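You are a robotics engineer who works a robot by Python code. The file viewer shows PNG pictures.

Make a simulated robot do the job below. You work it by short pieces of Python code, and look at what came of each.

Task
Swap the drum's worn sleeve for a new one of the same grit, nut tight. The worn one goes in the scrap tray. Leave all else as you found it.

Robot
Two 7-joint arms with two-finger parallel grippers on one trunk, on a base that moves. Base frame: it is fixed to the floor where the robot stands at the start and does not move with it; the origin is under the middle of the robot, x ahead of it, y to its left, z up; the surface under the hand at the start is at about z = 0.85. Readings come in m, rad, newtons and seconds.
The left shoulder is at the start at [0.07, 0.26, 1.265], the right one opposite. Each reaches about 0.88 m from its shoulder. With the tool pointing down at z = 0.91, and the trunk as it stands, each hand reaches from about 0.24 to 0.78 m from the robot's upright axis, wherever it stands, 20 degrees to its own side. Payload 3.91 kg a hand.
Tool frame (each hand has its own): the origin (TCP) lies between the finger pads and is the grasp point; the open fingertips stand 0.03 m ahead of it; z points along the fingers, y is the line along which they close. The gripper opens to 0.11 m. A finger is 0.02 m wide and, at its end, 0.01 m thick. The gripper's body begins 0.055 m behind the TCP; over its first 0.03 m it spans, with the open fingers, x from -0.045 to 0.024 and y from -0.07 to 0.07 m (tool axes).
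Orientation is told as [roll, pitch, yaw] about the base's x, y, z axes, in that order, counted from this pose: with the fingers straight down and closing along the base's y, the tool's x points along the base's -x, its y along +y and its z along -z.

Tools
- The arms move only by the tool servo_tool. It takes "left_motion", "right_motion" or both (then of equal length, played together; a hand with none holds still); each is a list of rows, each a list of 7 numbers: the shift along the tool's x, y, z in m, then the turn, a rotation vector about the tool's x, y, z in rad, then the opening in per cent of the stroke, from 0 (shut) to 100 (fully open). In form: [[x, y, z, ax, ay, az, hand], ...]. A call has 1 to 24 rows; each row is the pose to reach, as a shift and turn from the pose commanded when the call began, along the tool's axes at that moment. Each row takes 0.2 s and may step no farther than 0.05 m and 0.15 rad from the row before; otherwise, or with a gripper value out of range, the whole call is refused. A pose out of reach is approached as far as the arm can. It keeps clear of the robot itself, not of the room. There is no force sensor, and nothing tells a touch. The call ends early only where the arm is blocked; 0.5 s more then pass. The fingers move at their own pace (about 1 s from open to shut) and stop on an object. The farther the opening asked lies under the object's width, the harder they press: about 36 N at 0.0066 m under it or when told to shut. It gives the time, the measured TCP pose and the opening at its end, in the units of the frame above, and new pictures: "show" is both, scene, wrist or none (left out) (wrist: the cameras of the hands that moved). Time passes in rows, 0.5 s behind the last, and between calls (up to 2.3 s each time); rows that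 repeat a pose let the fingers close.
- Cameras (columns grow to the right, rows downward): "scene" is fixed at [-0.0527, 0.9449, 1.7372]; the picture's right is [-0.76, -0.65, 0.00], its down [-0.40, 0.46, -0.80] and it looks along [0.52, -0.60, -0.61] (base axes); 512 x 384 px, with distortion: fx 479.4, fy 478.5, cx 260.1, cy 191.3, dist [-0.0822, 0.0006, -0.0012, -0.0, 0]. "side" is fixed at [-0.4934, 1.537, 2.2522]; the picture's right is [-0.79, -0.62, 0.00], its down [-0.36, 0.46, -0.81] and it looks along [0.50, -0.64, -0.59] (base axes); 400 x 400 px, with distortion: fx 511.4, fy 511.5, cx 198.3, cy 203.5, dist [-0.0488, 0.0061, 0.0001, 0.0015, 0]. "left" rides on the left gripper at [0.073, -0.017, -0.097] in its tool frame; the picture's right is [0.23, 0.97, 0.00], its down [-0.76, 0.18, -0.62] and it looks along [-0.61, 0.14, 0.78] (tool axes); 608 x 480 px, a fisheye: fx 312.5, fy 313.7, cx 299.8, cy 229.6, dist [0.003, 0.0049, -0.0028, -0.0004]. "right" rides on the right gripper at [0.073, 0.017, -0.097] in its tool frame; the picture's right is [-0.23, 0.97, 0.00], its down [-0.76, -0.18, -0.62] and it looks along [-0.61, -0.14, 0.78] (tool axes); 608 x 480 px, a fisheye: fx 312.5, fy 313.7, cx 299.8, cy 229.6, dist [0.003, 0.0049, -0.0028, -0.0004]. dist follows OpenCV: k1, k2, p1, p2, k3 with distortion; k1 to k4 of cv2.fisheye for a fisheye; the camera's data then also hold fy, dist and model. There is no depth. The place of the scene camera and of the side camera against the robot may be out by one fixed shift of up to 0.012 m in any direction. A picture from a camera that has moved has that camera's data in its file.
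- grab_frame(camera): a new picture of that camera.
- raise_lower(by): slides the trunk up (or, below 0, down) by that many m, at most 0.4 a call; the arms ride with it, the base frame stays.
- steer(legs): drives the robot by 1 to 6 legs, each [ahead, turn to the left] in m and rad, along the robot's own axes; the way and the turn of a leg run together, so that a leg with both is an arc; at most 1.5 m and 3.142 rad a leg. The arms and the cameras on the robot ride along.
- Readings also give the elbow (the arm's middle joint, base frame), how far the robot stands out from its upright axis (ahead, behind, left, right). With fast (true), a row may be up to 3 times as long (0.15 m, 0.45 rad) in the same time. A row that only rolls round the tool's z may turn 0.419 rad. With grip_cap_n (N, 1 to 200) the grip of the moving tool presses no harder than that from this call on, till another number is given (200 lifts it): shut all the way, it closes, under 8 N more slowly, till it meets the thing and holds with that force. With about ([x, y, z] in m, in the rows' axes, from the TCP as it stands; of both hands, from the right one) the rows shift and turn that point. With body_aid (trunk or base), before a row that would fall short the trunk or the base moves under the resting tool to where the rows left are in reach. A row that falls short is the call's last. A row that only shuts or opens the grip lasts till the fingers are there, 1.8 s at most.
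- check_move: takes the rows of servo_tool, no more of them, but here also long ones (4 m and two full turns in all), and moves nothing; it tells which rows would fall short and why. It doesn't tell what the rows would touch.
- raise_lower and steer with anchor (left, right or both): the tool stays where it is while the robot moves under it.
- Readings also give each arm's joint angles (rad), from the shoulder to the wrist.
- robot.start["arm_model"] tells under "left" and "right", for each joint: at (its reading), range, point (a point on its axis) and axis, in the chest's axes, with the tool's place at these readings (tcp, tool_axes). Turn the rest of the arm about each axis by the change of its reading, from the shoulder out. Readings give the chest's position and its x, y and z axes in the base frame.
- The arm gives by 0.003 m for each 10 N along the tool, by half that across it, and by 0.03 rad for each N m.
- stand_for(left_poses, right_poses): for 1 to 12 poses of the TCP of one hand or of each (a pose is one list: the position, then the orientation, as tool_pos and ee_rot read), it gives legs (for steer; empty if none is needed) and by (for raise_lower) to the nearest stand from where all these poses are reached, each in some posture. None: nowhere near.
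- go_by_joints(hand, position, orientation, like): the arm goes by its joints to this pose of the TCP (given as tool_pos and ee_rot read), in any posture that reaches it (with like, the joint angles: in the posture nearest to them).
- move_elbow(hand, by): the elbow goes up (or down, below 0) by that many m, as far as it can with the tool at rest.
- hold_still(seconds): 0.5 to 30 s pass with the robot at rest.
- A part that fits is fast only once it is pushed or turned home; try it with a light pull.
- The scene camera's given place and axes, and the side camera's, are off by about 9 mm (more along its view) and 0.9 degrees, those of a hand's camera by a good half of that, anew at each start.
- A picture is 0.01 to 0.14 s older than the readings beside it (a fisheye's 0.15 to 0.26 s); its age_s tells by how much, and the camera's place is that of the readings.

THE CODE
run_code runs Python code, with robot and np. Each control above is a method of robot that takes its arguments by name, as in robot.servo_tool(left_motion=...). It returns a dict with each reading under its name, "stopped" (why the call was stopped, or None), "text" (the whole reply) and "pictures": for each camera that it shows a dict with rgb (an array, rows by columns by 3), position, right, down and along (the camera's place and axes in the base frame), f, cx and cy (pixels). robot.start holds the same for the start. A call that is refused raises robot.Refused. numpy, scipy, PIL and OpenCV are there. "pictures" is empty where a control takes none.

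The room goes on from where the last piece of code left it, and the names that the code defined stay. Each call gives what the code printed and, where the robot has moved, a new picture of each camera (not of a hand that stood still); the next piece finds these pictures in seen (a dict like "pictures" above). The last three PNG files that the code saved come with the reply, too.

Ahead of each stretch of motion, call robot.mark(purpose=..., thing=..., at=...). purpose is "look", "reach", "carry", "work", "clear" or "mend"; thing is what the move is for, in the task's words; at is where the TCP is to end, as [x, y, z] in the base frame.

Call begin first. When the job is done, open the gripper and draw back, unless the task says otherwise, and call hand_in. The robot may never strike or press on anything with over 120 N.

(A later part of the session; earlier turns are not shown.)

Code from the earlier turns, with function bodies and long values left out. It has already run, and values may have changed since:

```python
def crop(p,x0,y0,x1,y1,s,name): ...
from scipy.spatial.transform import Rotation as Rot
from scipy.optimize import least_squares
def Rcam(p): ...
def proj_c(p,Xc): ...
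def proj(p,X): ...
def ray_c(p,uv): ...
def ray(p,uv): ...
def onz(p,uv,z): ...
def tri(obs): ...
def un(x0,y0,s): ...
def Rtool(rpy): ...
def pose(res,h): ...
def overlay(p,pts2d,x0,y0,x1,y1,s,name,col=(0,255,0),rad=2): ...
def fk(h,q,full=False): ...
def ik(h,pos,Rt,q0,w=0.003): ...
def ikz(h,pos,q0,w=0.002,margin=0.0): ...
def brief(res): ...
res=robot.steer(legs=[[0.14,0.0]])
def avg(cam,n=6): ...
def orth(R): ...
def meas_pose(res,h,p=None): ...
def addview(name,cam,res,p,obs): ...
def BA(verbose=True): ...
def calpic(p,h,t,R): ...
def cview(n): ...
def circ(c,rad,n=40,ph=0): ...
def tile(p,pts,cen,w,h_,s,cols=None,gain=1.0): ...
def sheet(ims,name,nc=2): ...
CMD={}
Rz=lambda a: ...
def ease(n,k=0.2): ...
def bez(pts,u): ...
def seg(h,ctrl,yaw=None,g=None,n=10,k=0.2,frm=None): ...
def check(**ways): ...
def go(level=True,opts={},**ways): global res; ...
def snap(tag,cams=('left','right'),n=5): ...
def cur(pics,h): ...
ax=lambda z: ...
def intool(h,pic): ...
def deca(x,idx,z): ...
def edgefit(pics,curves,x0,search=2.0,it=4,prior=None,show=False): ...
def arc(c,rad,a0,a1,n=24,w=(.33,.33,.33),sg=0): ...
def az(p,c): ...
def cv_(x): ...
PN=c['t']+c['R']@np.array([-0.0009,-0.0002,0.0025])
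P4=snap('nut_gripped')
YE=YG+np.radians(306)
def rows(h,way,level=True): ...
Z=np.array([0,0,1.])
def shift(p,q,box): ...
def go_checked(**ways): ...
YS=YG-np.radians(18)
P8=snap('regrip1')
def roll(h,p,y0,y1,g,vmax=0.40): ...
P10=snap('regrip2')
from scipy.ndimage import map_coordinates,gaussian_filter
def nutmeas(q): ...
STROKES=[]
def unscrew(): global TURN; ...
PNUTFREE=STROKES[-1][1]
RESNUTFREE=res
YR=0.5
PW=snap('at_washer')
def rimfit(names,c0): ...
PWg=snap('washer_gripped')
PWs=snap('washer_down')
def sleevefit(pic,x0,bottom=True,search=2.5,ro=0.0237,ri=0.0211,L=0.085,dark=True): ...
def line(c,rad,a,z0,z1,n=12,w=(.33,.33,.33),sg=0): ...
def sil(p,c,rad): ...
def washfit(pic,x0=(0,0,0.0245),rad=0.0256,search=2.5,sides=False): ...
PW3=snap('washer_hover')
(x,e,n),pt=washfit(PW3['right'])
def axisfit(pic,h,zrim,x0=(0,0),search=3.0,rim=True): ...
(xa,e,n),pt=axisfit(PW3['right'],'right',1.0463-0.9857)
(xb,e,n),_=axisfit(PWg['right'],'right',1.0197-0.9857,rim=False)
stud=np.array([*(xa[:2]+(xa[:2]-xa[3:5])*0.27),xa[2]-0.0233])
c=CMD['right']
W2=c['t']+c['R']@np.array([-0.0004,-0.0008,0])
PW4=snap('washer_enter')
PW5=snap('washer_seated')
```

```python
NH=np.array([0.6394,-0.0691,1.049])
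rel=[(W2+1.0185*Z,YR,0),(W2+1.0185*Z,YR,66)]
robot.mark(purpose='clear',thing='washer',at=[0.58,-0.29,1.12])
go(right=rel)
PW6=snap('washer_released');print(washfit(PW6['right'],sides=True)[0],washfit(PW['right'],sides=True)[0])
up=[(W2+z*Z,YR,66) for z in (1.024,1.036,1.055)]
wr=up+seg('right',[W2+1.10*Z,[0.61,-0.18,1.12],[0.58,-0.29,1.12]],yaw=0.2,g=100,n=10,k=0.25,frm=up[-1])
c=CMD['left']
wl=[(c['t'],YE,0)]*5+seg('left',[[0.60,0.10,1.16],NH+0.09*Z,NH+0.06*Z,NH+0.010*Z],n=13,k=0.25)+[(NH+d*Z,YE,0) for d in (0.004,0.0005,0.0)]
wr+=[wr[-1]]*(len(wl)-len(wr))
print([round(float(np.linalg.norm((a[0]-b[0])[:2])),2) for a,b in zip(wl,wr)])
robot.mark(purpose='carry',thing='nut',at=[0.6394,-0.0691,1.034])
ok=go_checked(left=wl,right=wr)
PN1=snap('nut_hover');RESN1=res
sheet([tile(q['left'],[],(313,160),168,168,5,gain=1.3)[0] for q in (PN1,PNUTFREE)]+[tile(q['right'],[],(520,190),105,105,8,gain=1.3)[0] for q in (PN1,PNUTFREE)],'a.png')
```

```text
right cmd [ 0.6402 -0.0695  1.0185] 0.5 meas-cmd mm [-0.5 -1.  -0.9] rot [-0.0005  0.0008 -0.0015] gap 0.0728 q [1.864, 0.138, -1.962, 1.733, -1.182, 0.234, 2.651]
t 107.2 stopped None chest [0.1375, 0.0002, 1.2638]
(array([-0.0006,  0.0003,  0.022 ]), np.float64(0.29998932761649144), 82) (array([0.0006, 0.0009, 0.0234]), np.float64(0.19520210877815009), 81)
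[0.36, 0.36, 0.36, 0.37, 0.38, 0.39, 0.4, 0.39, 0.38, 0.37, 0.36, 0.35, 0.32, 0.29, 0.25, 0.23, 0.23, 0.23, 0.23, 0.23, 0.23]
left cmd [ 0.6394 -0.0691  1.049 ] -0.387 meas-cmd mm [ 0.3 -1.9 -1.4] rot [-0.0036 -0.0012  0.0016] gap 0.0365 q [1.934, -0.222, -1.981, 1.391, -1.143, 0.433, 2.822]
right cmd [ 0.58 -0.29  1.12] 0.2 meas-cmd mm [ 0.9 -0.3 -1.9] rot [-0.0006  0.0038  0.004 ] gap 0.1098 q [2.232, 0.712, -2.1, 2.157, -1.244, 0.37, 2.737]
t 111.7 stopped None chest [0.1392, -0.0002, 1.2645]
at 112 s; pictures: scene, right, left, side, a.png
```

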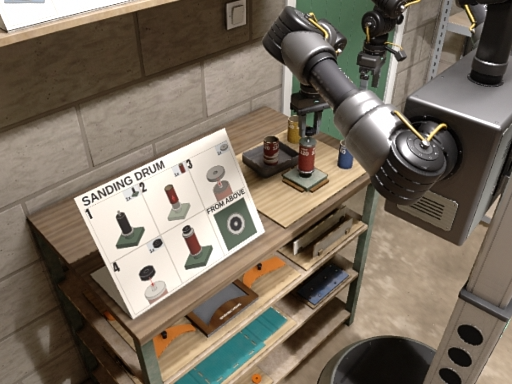

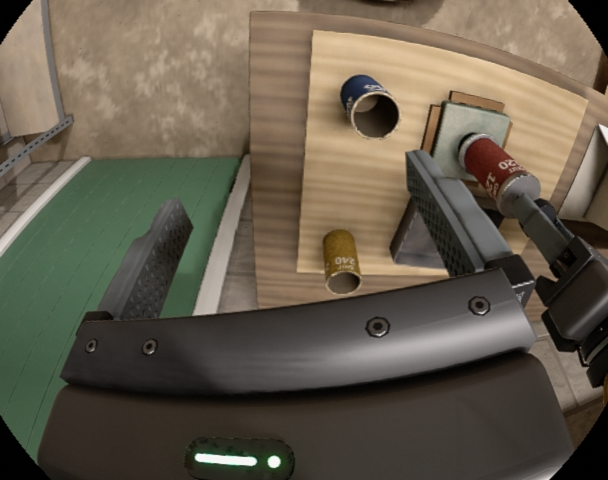

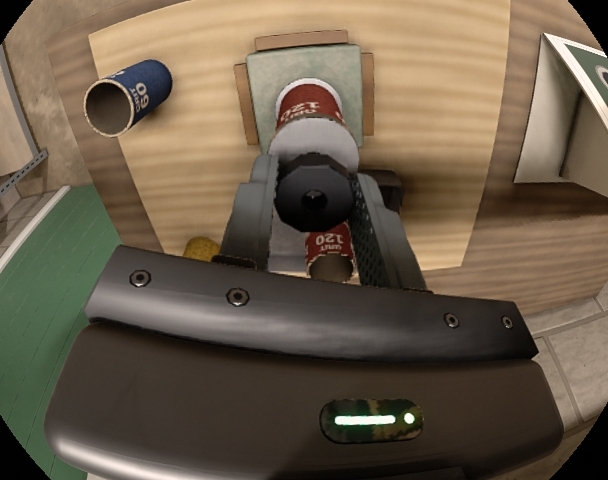

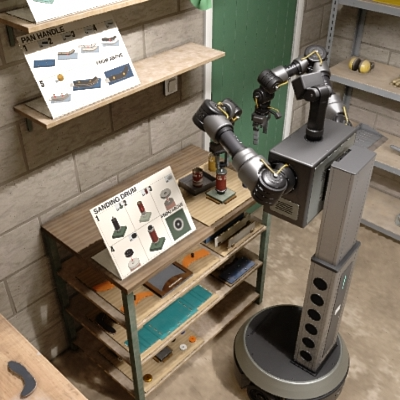

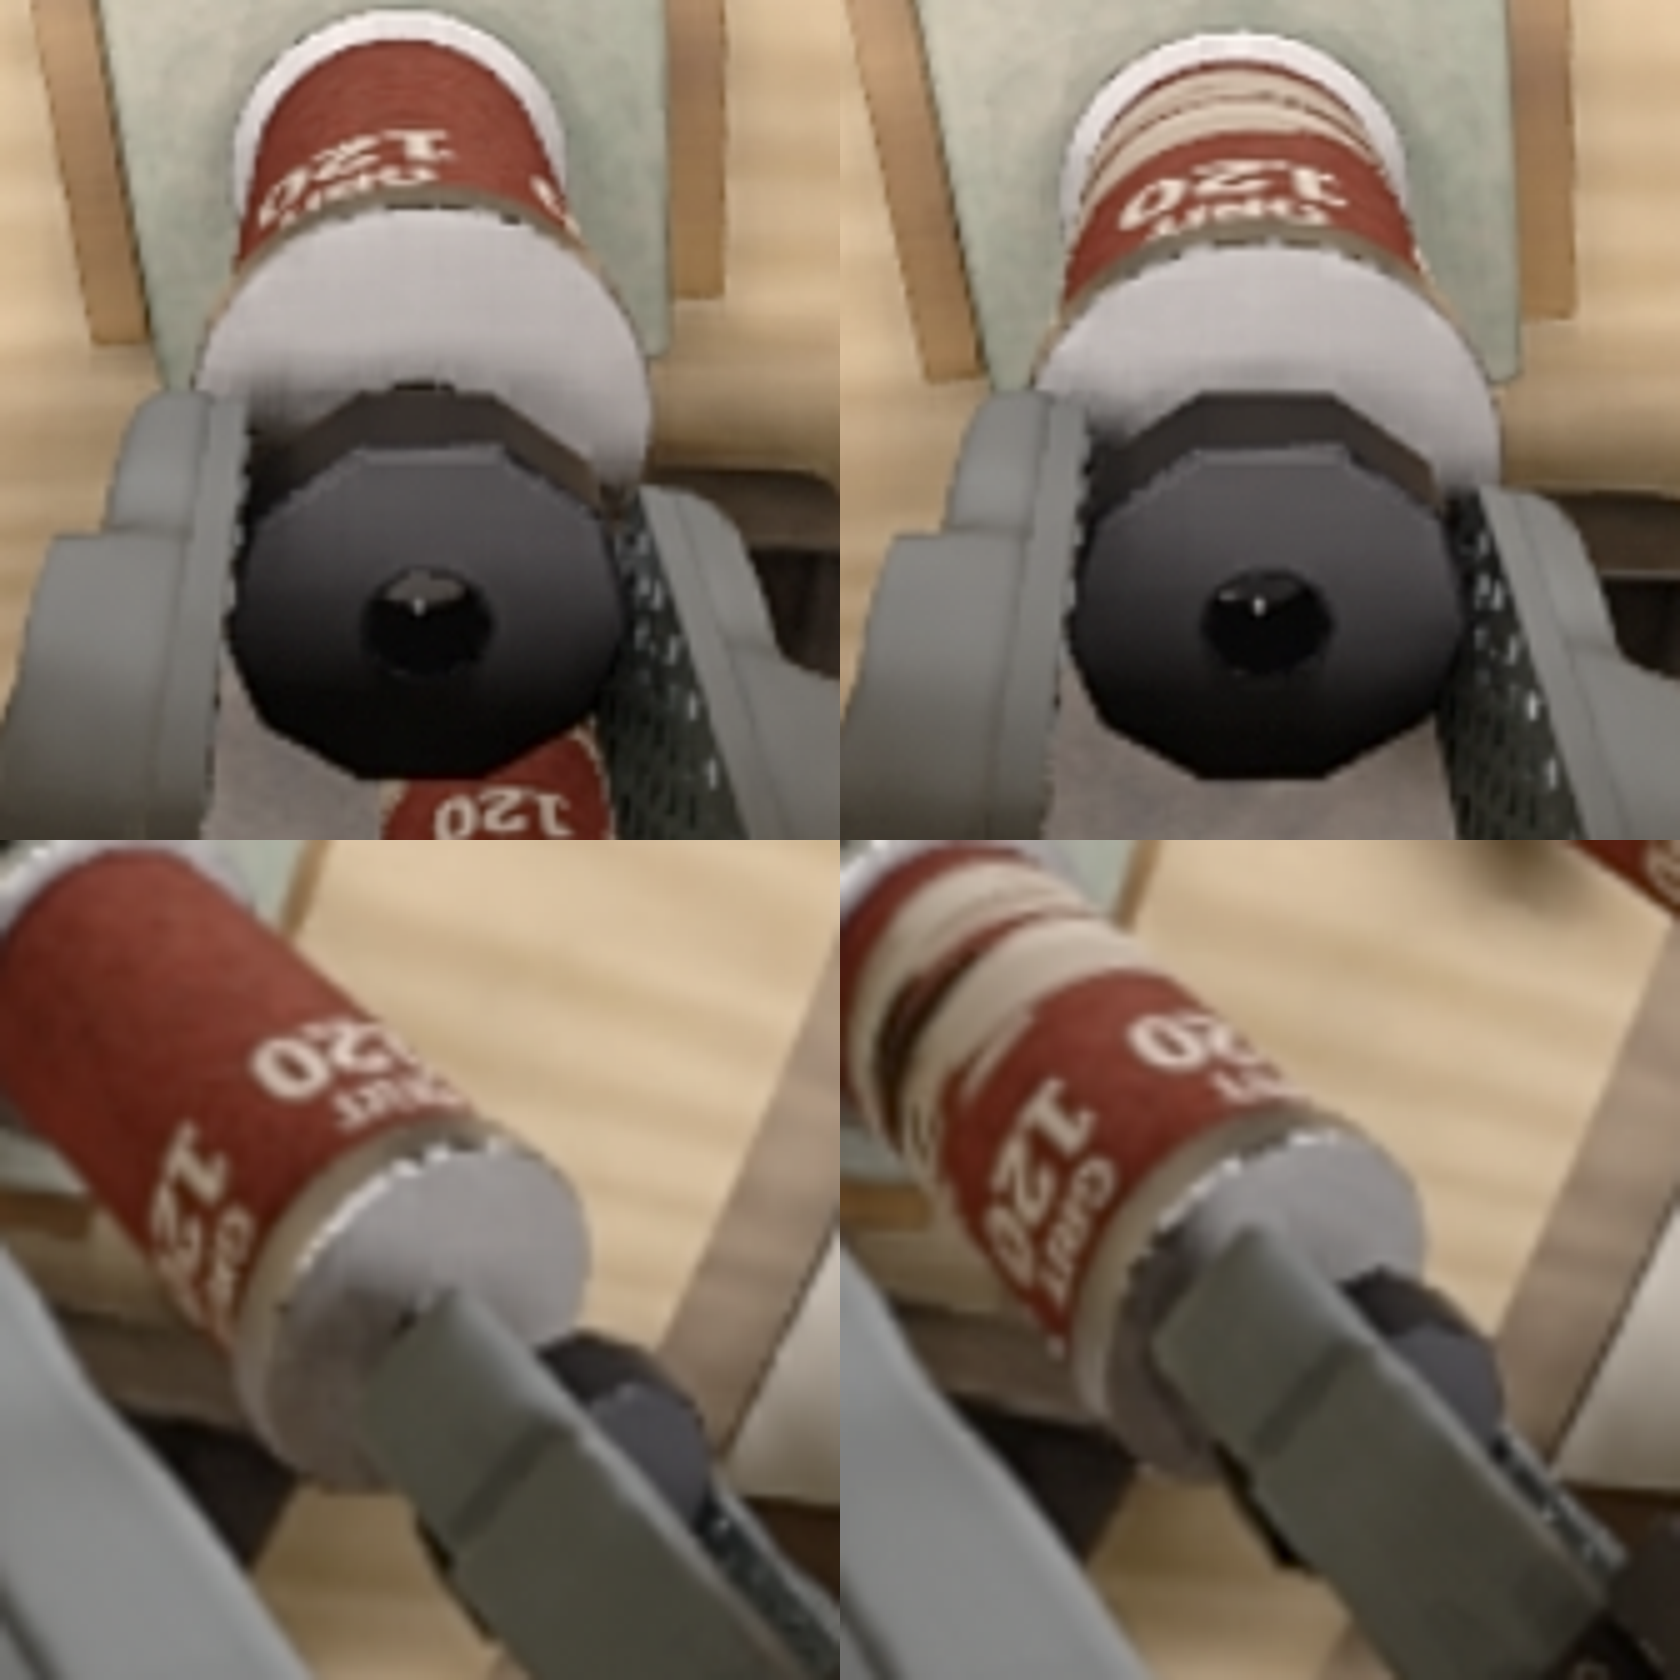

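```python
def drumfit(pic,zw):
    pt=intool('left',pic);a0=np.arctan2(pt['position'][1],pt['position'][0])
    f=lambda x:[[arc([x[0],x[1],zw+0.007],0.0256,a0-1.1,a0+1.1,30,w=(-1,1,0)),arc([x[0],x[1],zw+0.007],0.0256,a0-1.35,a0-1.15,5),arc([x[0],x[1],zw+0.007],0.0256,a0+1.15,a0+1.35,5),
                 arc([x[0],x[1],zw+0.001],0.0256,a0+1.5,a0+1.8,6),
                 arc([x[2],x[3],zw+0.094],0.0277,a0-1.45,a0+1.45,30),arc([x[4],x[5],zw+0.094],0.0237,a0-1.1,a0+1.1,24,w=(0,.5,.5))]]
    return edgefit([pt],f,[-.001,0,-.002,0,-.002,0],search=2.5,it=6),pt
ims=[]
for nm,q,z in (('ref',PNUTFREE,1.0371),('now',PN1,1.0483)):
    for dz in (0,-0.001):
        (x,e,n),pt=drumfit(q['left'],z+dz-0.9945);print(nm,dz,(x*1e3).round(2),round(e,2),n)
    ims.append(tile(pt,[circ([x[0],x[1],z-0.9955+0.007],0.0256),circ([x[2],x[3],z-0.9955+0.094],0.0277)],(313,140),140,140,6,gain=1.3)[0])
sheet(ims,'a.png')
# hand pose from fixed things: track patches from the reference picture
A=PNUTFREE['left'];B=PN1['left']
t0,R0_,_=meas_pose(RESNUTFREE,'left',A);t1,R1_,_=meas_pose(RESN1,'left',B);print(t0,t1)
pA=calpic(A,'left',t0,R0_)
gA=gaussian_filter(A['rgb'].astype(float).mean(2),0.8);gB=gaussian_filter(B['rgb'].astype(float).mean(2),0.8)
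def planepts(box,z,step=1):
    u,v=np.meshgrid(np.arange(box[0],box[2],step),np.arange(box[1],box[3],step));uv=np.c_[u.ravel(),v.ravel()].astype(float)
    return np.array([onz(pA,a,z) for a in uv]),map_coordinates(gA,[uv[:,1],uv[:,0]],order=1)
pat=[planepts(b_,z) for b_,z in (((246,34,262,50),0.8634),((338,26,354,42),0.8634),((226,62,240,78),0.8634),((366,48,382,62),0.8634),((364,130,382,146),0.8634),((238,144,254,158),0.8634),((72,34,92,56),0.857),((514,174,530,190),0.853),((74,90,100,140),0.9415),((455,258,478,278),0.857))]
def ph(d):
    pB=calpic(B,'left',t1+d[:3],Rot.from_rotvec(d[3:]).as_matrix()@R1_);out=[]
    for X,I in pat:
        u=proj(pB,X);J=map_coordinates(gB,[u[:,1],u[:,0]],order=3);out.append(((J-J.mean())/J.std()-(I-I.mean())/I.std()))
    return np.concatenate(out)
o=least_squares(ph,np.zeros(6),x_scale=0.001,diff_step=None,loss='soft_l1',f_scale=0.2);d=o.x
t1c=t1+d[:3];R1c=Rot.from_rotvec(d[3:]).as_matrix()@R1_
nb_=np.array([-0.0005,0,0.033]);print('d',d,'rms',o.fun.std(),'nut bottom now - ref (mm)',((t1c+R1c@nb_)-(t0+R0_@nb_))*1e3,'rel rot',Rot.from_matrix(R1c@R0_.T).as_rotvec())
print('in tool',R1c.T@((t1c+R1c@nb_)-(t0+R0_@nb_))*1e3)
```

```text
ref 0 [-0.05 -0.06 -1.31  0.53 -1.3   0.47] 0.2 93
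ref -0.001 [ 0.26 -0.23 -1.13  0.47 -1.1   0.43] 0.2 89
now 0 [ 0.14  0.66 -4.67  0.45 -0.24  1.11] 0.39 93
now -0.001 [ 0.37  0.46 -4.53  0.39 -0.08  1.06] 0.25 92
[ 0.64   -0.0698  1.0378] [ 0.64   -0.0705  1.0484]
d [ 0.0001 -0.0001  0.0003  0.005  -0.0013  0.0255] rms 0.12249111044982948 nut bottom now - ref (mm) [ 0.2937 -0.8159 10.9362] rel rot [-0.002  -0.0067  0.0235]
in tool [ -0.5842  -0.6266 -10.937 ]
at 112 s; pictures: a.png
```

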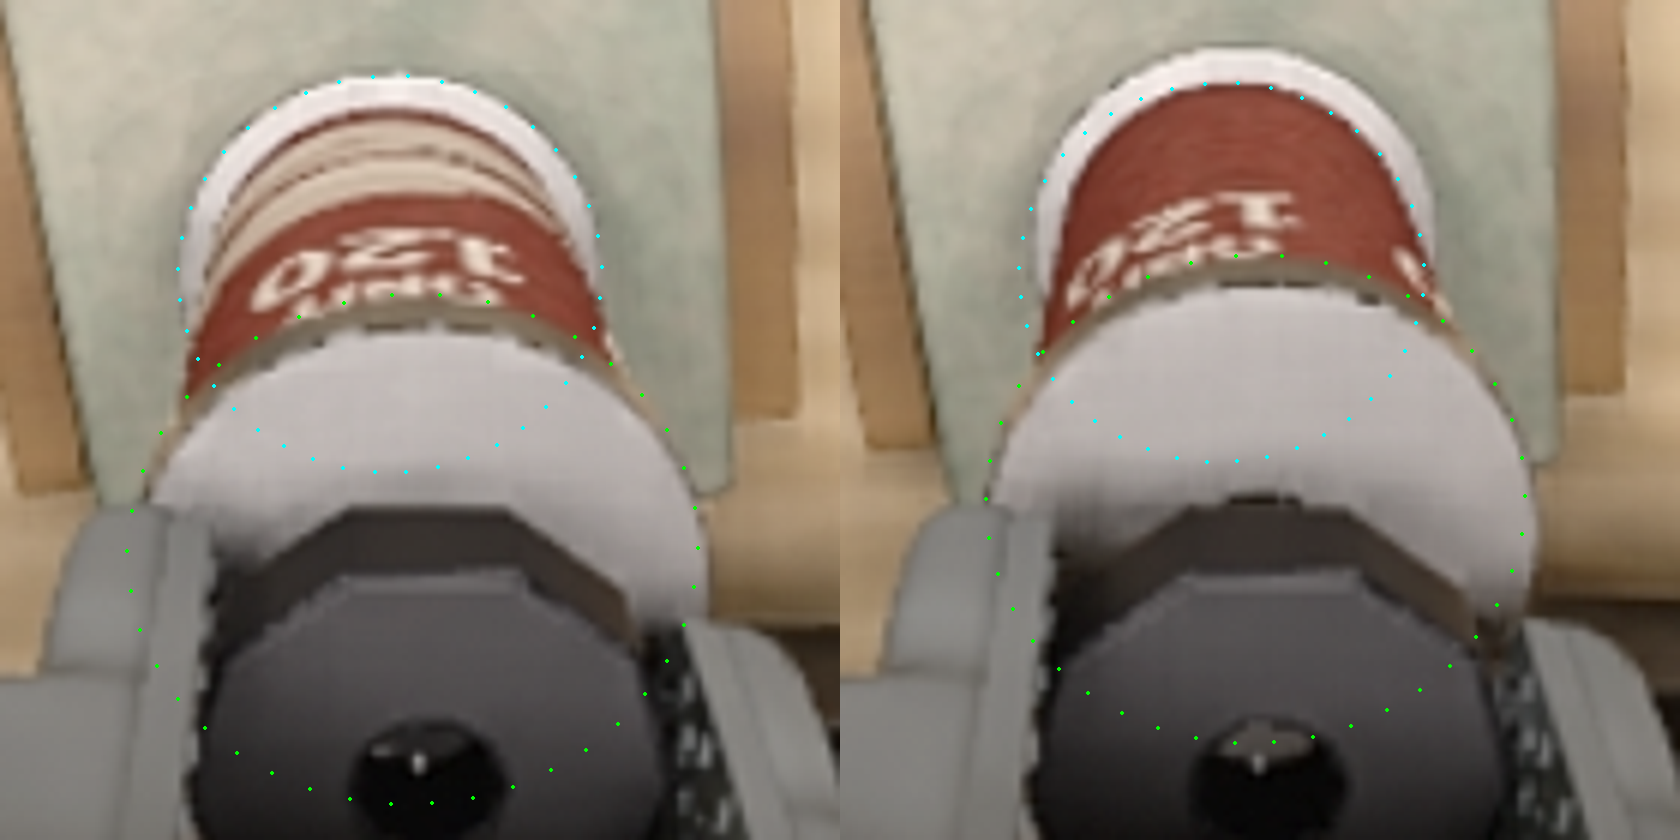

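```python
NA=np.array([NH[0]-0.0002,NH[1]+0.0008,0]);NB=np.array([0.6394,-0.0688,0])
go(left=[(NA+z*Z,YE,0) for z in (1.0475,1.0445,1.0415,1.0385,1.0355)]+[(NB+z*Z,YE,0) for z in (1.033,1.032)])
PN2=snap('nut_on');RESN2=res
for q in (PN2,STROKES[0][1],PNUTFREE): print({k:float(v) for k,v in nutmeas(q).items()})
sheet([tile(q['left'],[],(313,160),168,168,5,gain=1.3)[0] for q in (PN2,STROKES[0][1])]+[tile(q['right'],[],(520,190),105,105,8,gain=1.3)[0] for q in (PN2,STROKES[0][1])],'a.png')
```

```text
left cmd [ 0.6394 -0.0688  1.032 ] -0.387 meas-cmd mm [-0.2  0.7  1.4] rot [ 0.0011 -0.0009  0.0038] gap 0.0365 q [1.883, -0.216, -1.96, 1.379, -1.175, 0.384, 2.801]
t 113.4 stopped None chest [0.1381, 0.0005, 1.2653]
{'hole': 190.95, 'stud': 198.25, 'nb': 153.65, 'wb': 123.65, 'stud_nb': 44.6, 'wb_nb': -30.0}
{'hole': 188.6, 'stud': 195.7, 'nb': 152.1, 'wb': 117.75, 'stud_nb': 43.6, 'wb_nb': -34.35}
{'hole': 185.65, 'stud': 198.15, 'nb': 153.65, 'wb': 115.8, 'stud_nb': 44.5, 'wb_nb': -37.85}
at 113 s; pictures: scene, left, side, a.png
```

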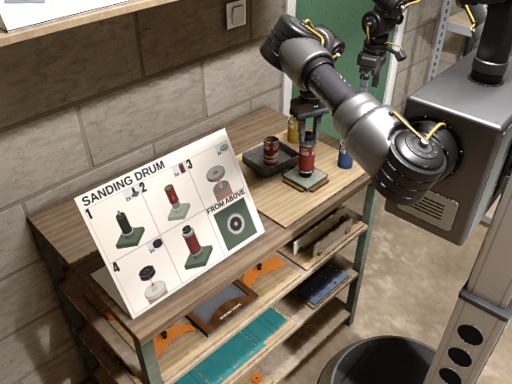

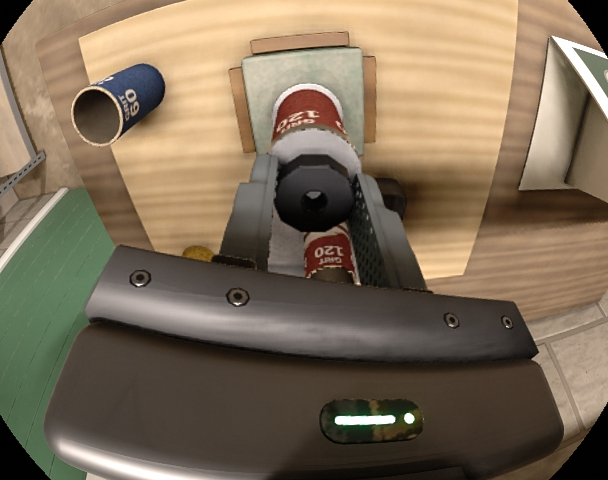

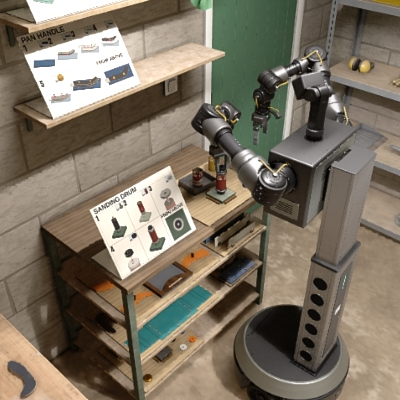

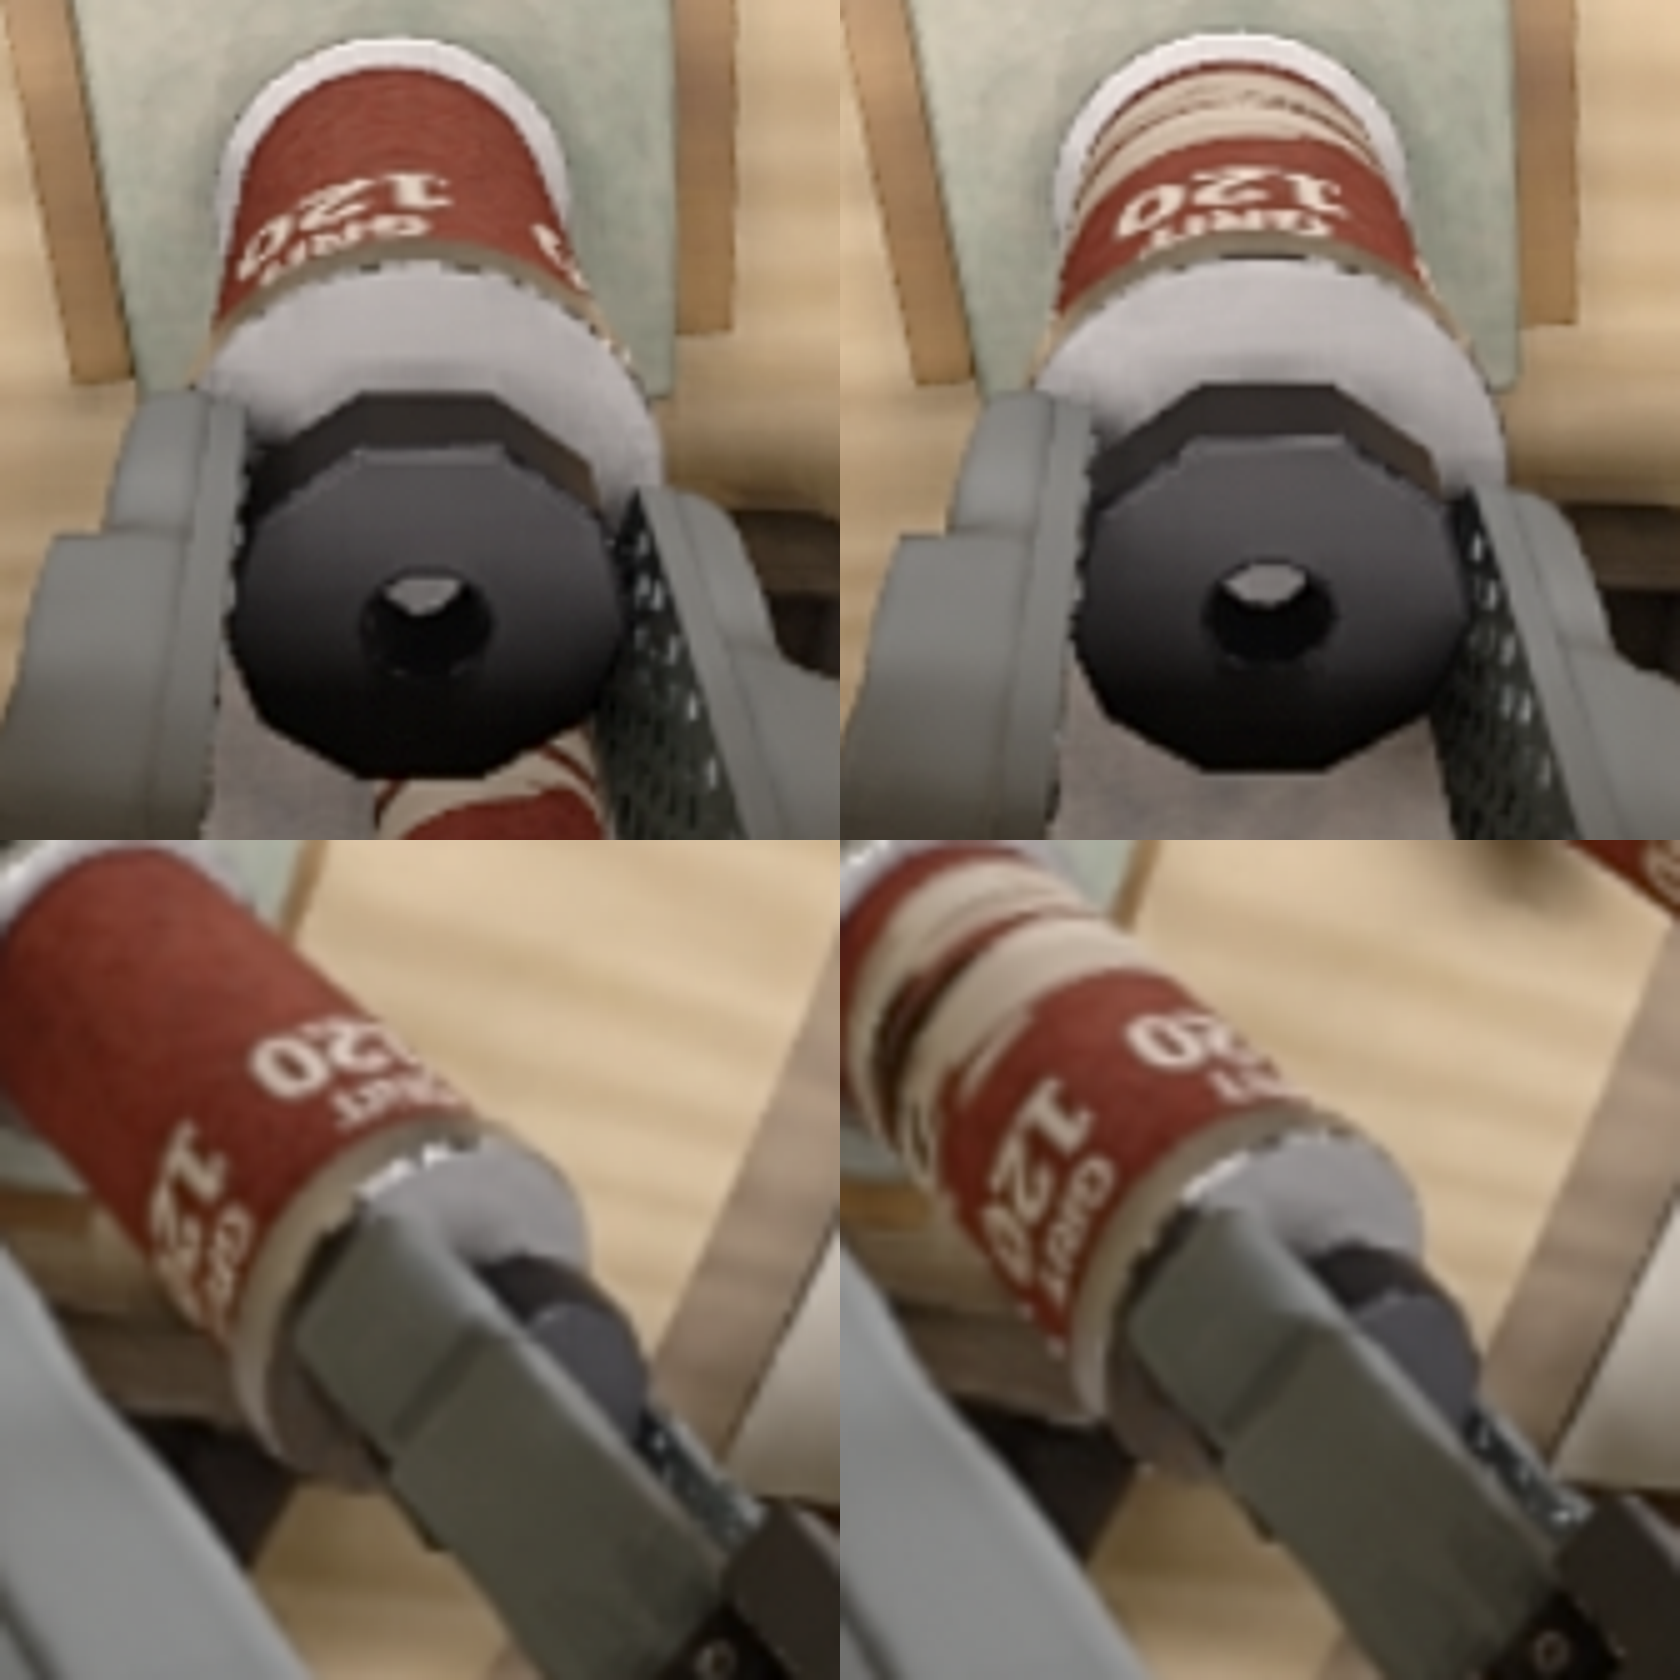

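```python
robot.mark(purpose='work',thing='nut',at=[0.6394,-0.0688,1.0285])
p=NB+1.032*Z
ok=go_checked(left=roll('left',p,YE,YS,0))
B=snap('in1');INS=[(PN2,B,res)];TIN=324
for q in (B,P8,P10,STROKES[0][0],STROKES[1][0]): print({k:float(v) for k,v in nutmeas(q).items()})
sheet([tile(q['left'],[],(313,160),168,168,5,gain=1.3)[0] for q in (B,STROKES[1][0])]+[tile(q['right'],[],(520,190),105,105,8,gain=1.3)[0] for q in (B,STROKES[1][0])],'a.png')
```

```text
left cmd [ 0.6394 -0.0688  1.032 ] -6.042 meas-cmd mm [-0.5 -0.3  0.2] rot [-0.0015  0.0016  0.0008] gap 0.0365 q [2.042, -0.283, -2.222, 1.452, -0.824, 0.536, -2.677]
t 117.2 stopped None chest [0.1375, -0.0006, 1.2638]
{'hole': 190.95, 'stud': 198.35, 'nb': 153.55, 'wb': 112.0, 'stud_nb': 44.8, 'wb_nb': -41.55}
{'hole': 188.5, 'stud': 199.6, 'nb': 150.75, 'wb': 123.4, 'stud_nb': 48.85, 'wb_nb': -27.35}
{'hole': 189.4, 'stud': 199.55, 'nb': 152.25, 'wb': 123.65, 'stud_nb': 47.3, 'wb_nb': -28.6}
{'hole': 189.55, 'stud': 198.25, 'nb': 152.15, 'wb': 122.4, 'stud_nb': 46.1, 'wb_nb': -29.75}
{'hole': 190.95, 'stud': 198.2, 'nb': 153.55, 'wb': 122.85, 'stud_nb': 44.65, 'wb_nb': -30.7}
at 117 s; pictures: scene, left, side, a.png
```

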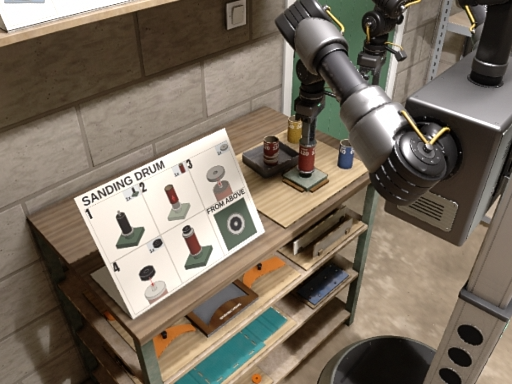

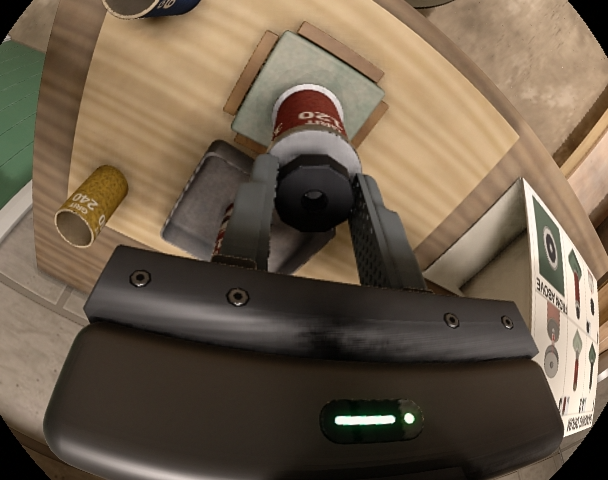

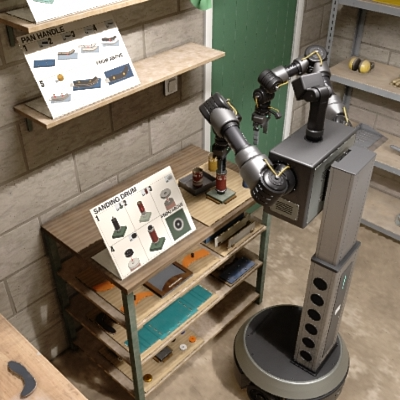

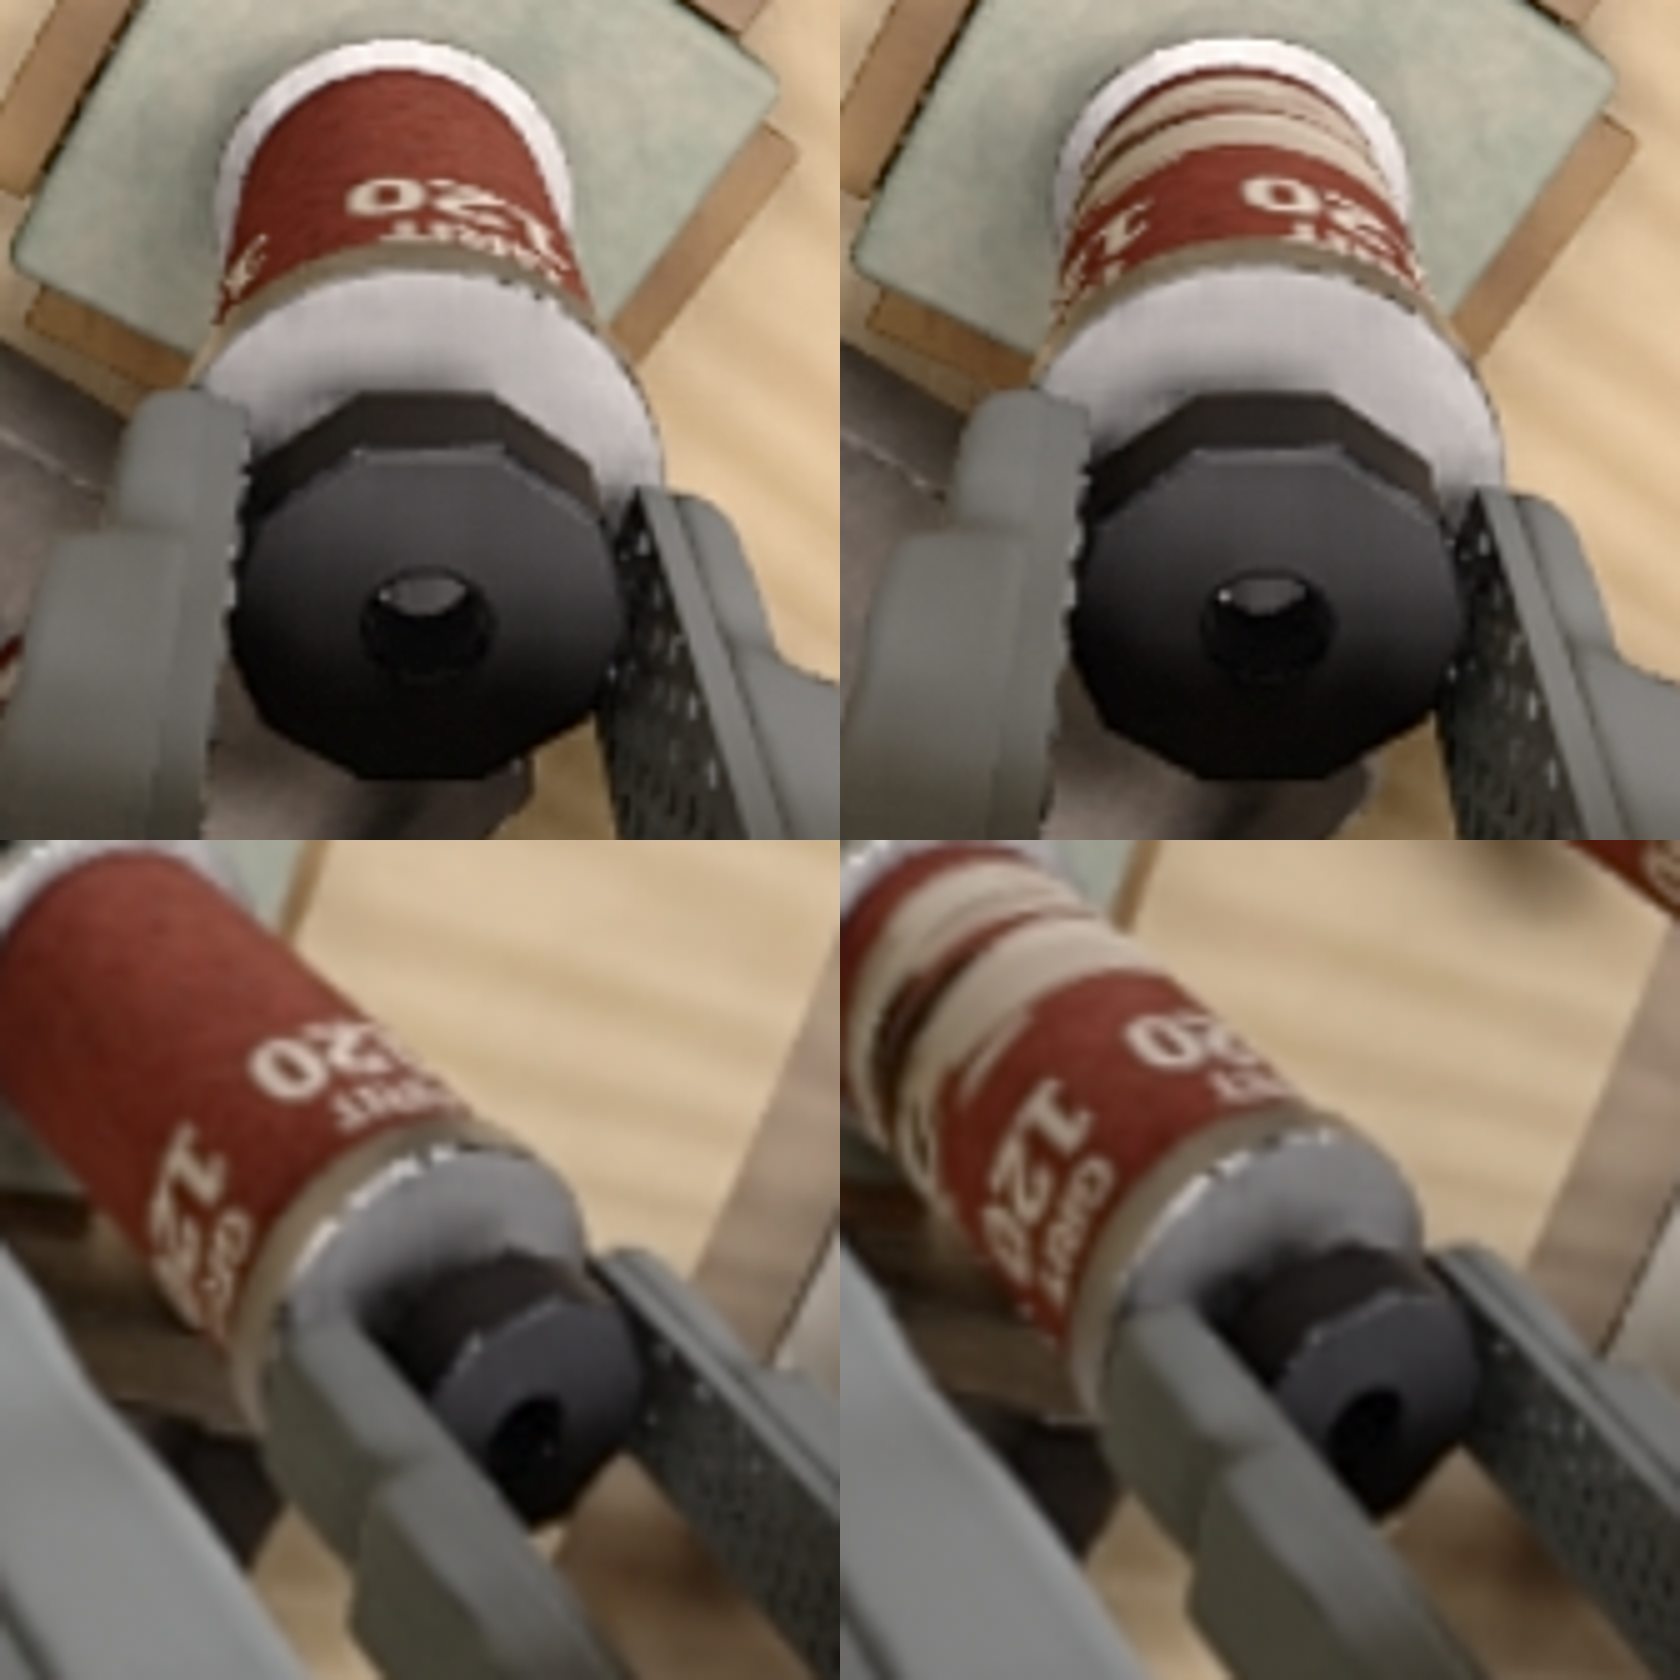

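```python
LEFTOVER=1278.
def screw(press=0.0012,yend=None):
    global LEFTOVER
    yend=YS if yend is None else yend
    p1=NB+(PN[2]+0.00145*LEFTOVER/360)*Z;p0=CMD['left']['t'];y0=CMD['left']['yaw']
    ok=go_checked(left=[(p0,y0,45),(p1,y0,45)]+roll('left',p1,y0,YE,45)+[(p1,YE,0)])
    A=snap('regrip')
    if ok and 0.033<res['left_finger_gap']<0.038:
        p2=p1-press*Z
        ok=go_checked(left=[(p2,YE,0)]+roll('left',p2,YE,yend,0));LEFTOVER-=np.degrees(YE-yend)
    B=snap('turn');INS.append((A,B,res))
    for q in (A,B): print({k:float(v) for k,v in nutmeas(q).items()})
    print('LEFTOVER',LEFTOVER)
    return A,B
A,B=screw(0.0018)
ref=STROKES[0][0];print('ref 954',{k:float(v) for k,v in nutmeas(ref).items()})
sheet([tile(q['left'],[],(313,160),168,168,5,gain=1.3)[0] for q in (B,ref)]+[tile(q['right'],[],(520,190),105,105,8,gain=1.3)[0] for q in (B,ref)],'a.png')
```

```text
left cmd [ 0.6394 -0.0688  1.0336] -0.387 meas-cmd mm [-0.1 -0.1 -0.9] rot [-0.001   0.0011  0.0008] gap 0.0357 q [1.838, -0.202, -1.876, 1.356, -1.271, 0.332, 2.754]
t 123.1 stopped None chest [0.1377, -0.0006, 1.264]
left cmd [ 0.6394 -0.0688  1.0318] -6.042 meas-cmd mm [ 0.2 -0.  -0.3] rot [-0.0005  0.0024 -0.0008] gap 0.0357 q [2.025, -0.276, -2.203, 1.445, -0.853, 0.524, -2.697]
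t 127.2 stopped None chest [0.1377, -0.0006, 1.2649]
{'hole': 188.7, 'stud': 196.7, 'nb': 152.45, 'wb': 123.25, 'stud_nb': 44.25, 'wb_nb': -29.2}
{'hole': 188.7, 'stud': 198.35, 'nb': 152.3, 'wb': 112.0, 'stud_nb': 46.05, 'wb_nb': -40.3}
LEFTOVER 954.0
ref 954 {'hole': 189.55, 'stud': 198.25, 'nb': 152.15, 'wb': 122.4, 'stud_nb': 46.1, 'wb_nb': -29.75}
at 127 s; pictures: scene, side, a.png
```

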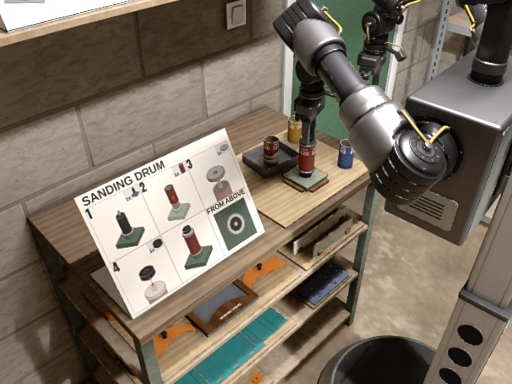

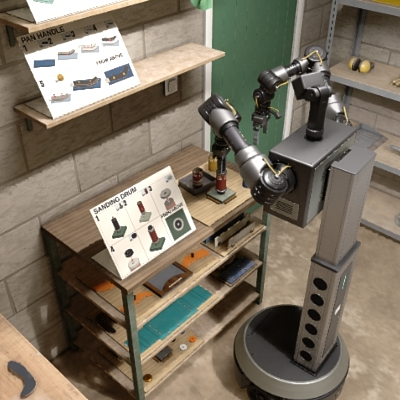

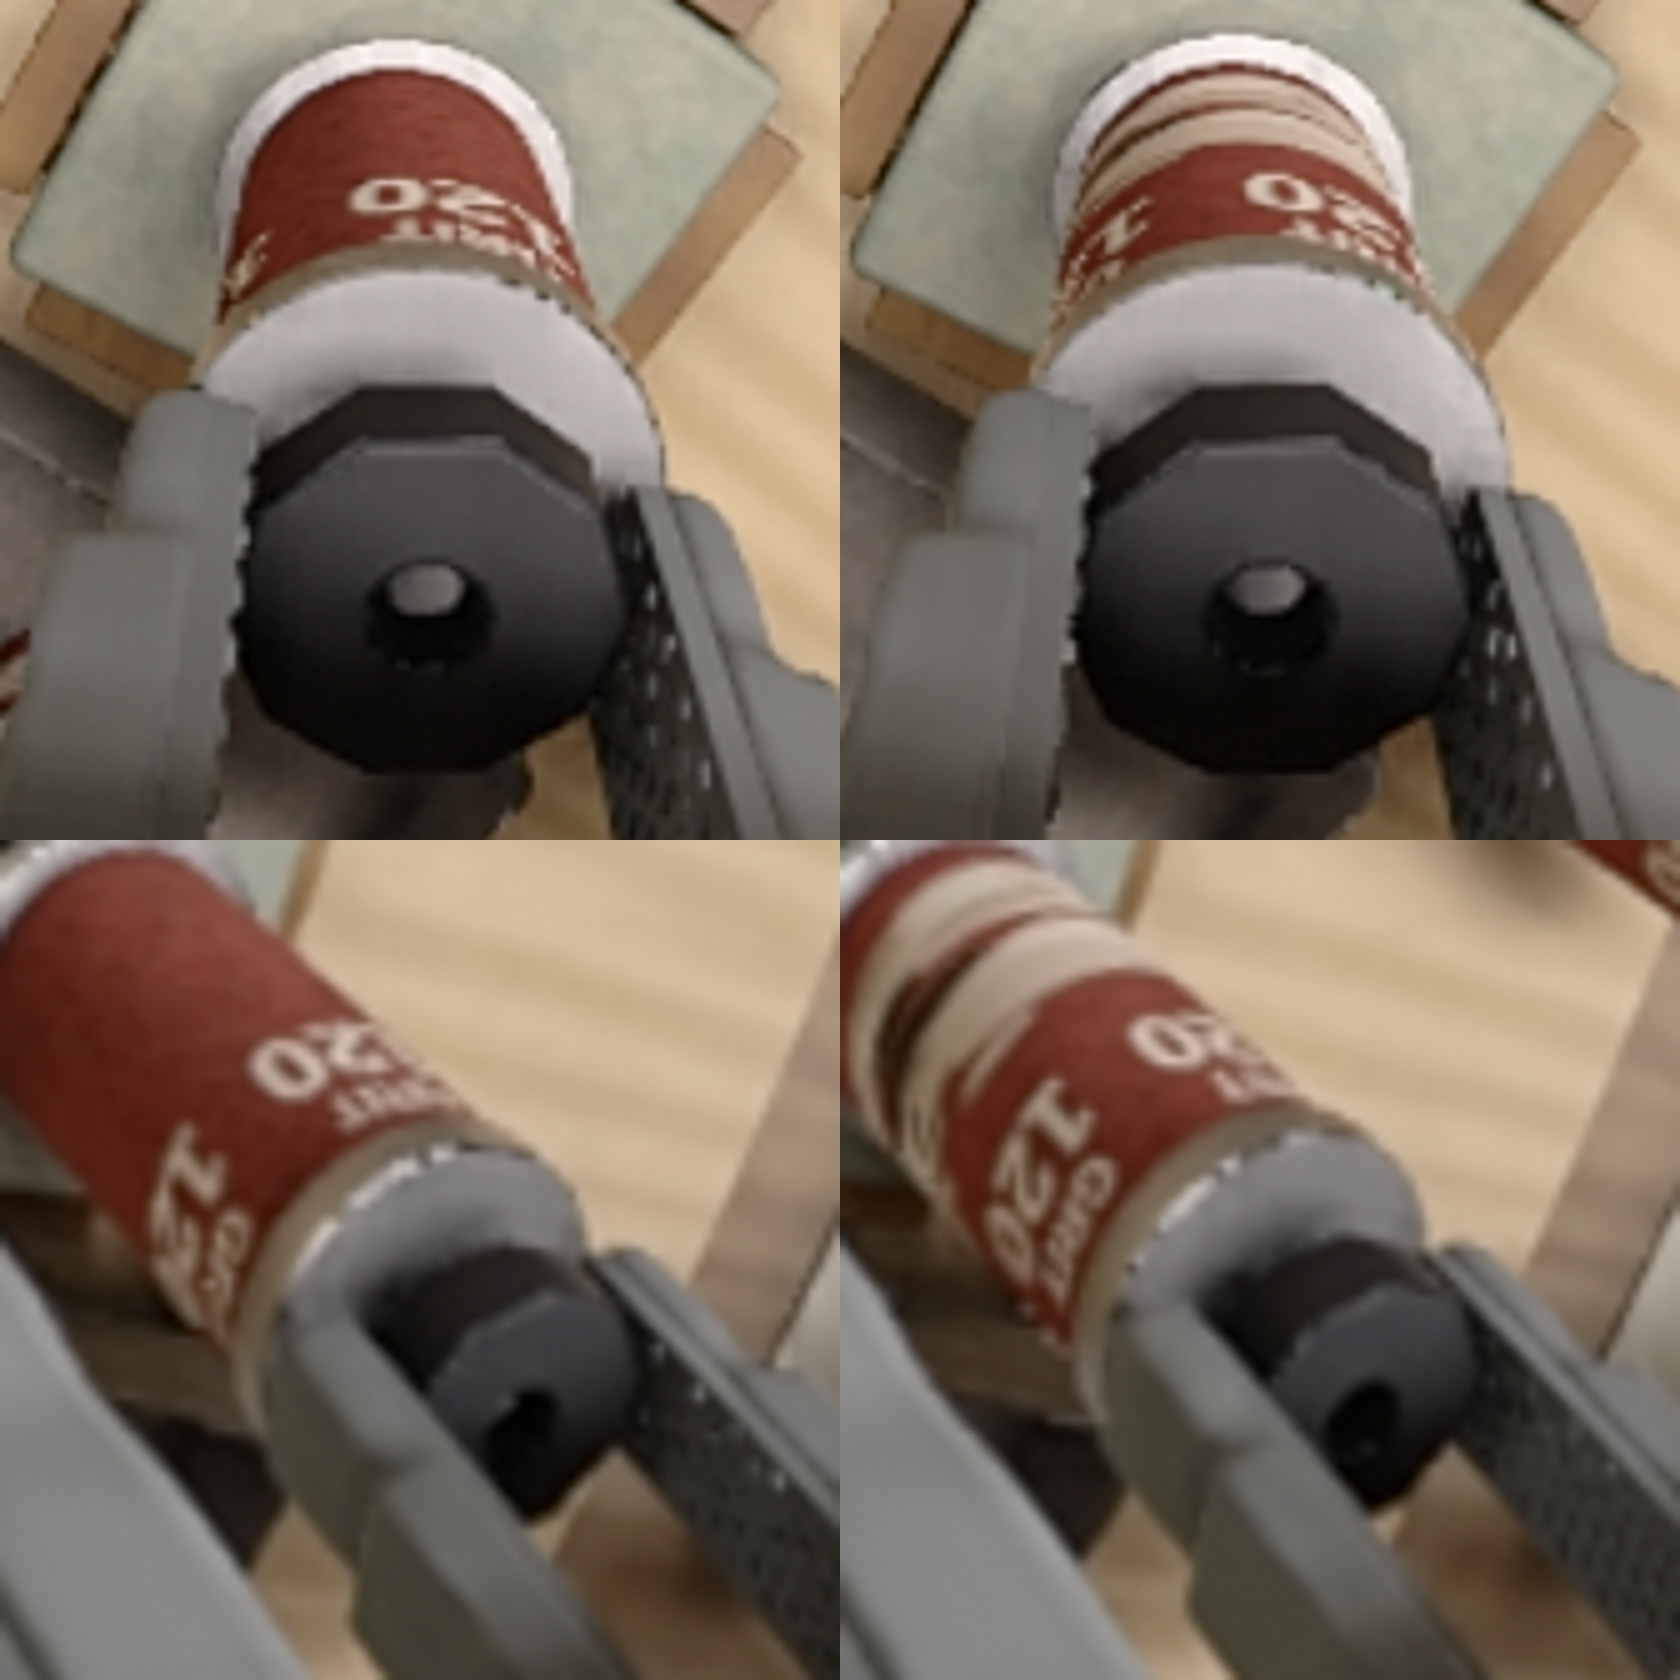

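```python
A,B=screw(0.0010)
lag=abs(Rot.from_matrix(meas_pose(res,'left')[1]@CMD['left']['R'].T).as_rotvec()[2])
if res['stopped'] is None and lag<0.01 and nutmeas(B)['stud_nb']<48.6:
    A,B=screw(0.0010)
ref=P8;print('ref 306',{k:float(v) for k,v in nutmeas(ref).items()},'ref 0',{k:float(v) for k,v in nutmeas(P4).items()})
sheet([tile(q['left'],[],(313,180),112,112,6,gain=1.4)[0] for q in (B,ref,P4)]+[tile(q['right'],[],(525,195),84,84,8,gain=1.4)[0] for q in (B,ref,P4)],'a.png',3)
```

```text
left cmd [ 0.6394 -0.0688  1.0323] -0.387 meas-cmd mm [ 0.5 -0.5 -0.3] rot [-0.0028  0.0002  0.0017] gap 0.0343 q [1.826, -0.202, -1.864, 1.349, -1.285, 0.319, 2.747]
t 132.8 stopped None chest [0.1381, -0.0005, 1.2644]
left cmd [ 0.6394 -0.0688  1.0313] -6.042 meas-cmd mm [ 0.  -0.3  0.1] rot [-0.0001 -0.0007  0.0008] gap 0.0343 q [2.025, -0.276, -2.197, 1.445, -0.86, 0.52, -2.697]
t 136.9 stopped None chest [0.1385, -0.0001, 1.2646]
{'hole': 187.3, 'stud': 196.5, 'nb': 150.5, 'wb': 122.6, 'stud_nb': 46.0, 'wb_nb': -27.9}
{'hole': 187.2, 'stud': 198.1, 'nb': 150.5, 'wb': 119.45, 'stud_nb': 47.6, 'wb_nb': -31.05}
LEFTOVER 630.0
left cmd [ 0.6394 -0.0688  1.031 ] -0.387 meas-cmd mm [ 1.4 -0.9 -0.8] rot [0.0012 0.0015 0.0031] gap 0.0359 q [1.834, -0.209, -1.88, 1.342, -1.274, 0.333, 2.749]
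t 142.7 stopped None chest [0.1376, -0.0004, 1.2624]
left cmd [ 0.6394 -0.0688  1.03  ] -6.042 meas-cmd mm [ 2.3 -0.4 -0.6] rot [ 0.0015 -0.0016 -0.0007] gap 0.0361 q [2.04, -0.286, -2.231, 1.452, -0.817, 0.529, -2.677]
t 146.8 stopped None chest [0.1391, -0.0013, 1.2648]
{'hole': 184.5, 'stud': 195.55, 'nb': 148.25, 'wb': 121.45, 'stud_nb': 47.3, 'wb_nb': -26.8}
{'hole': 184.5, 'stud': 196.75, 'nb': 148.25, 'wb': 118.05, 'stud_nb': 48.5, 'wb_nb': -30.2}
LEFTOVER 306.0
ref 306 {'hole': 188.5, 'stud': 199.6, 'nb': 150.75, 'wb': 123.4, 'stud_nb': 48.85, 'wb_nb': -27.35} ref 0 {'hole': 188.5, 'stud': 200.95, 'nb': 150.95, 'wb': 124.7, 'stud_nb': 50.0, 'wb_nb': -26.25}
at 147 s; pictures: scene, side
```

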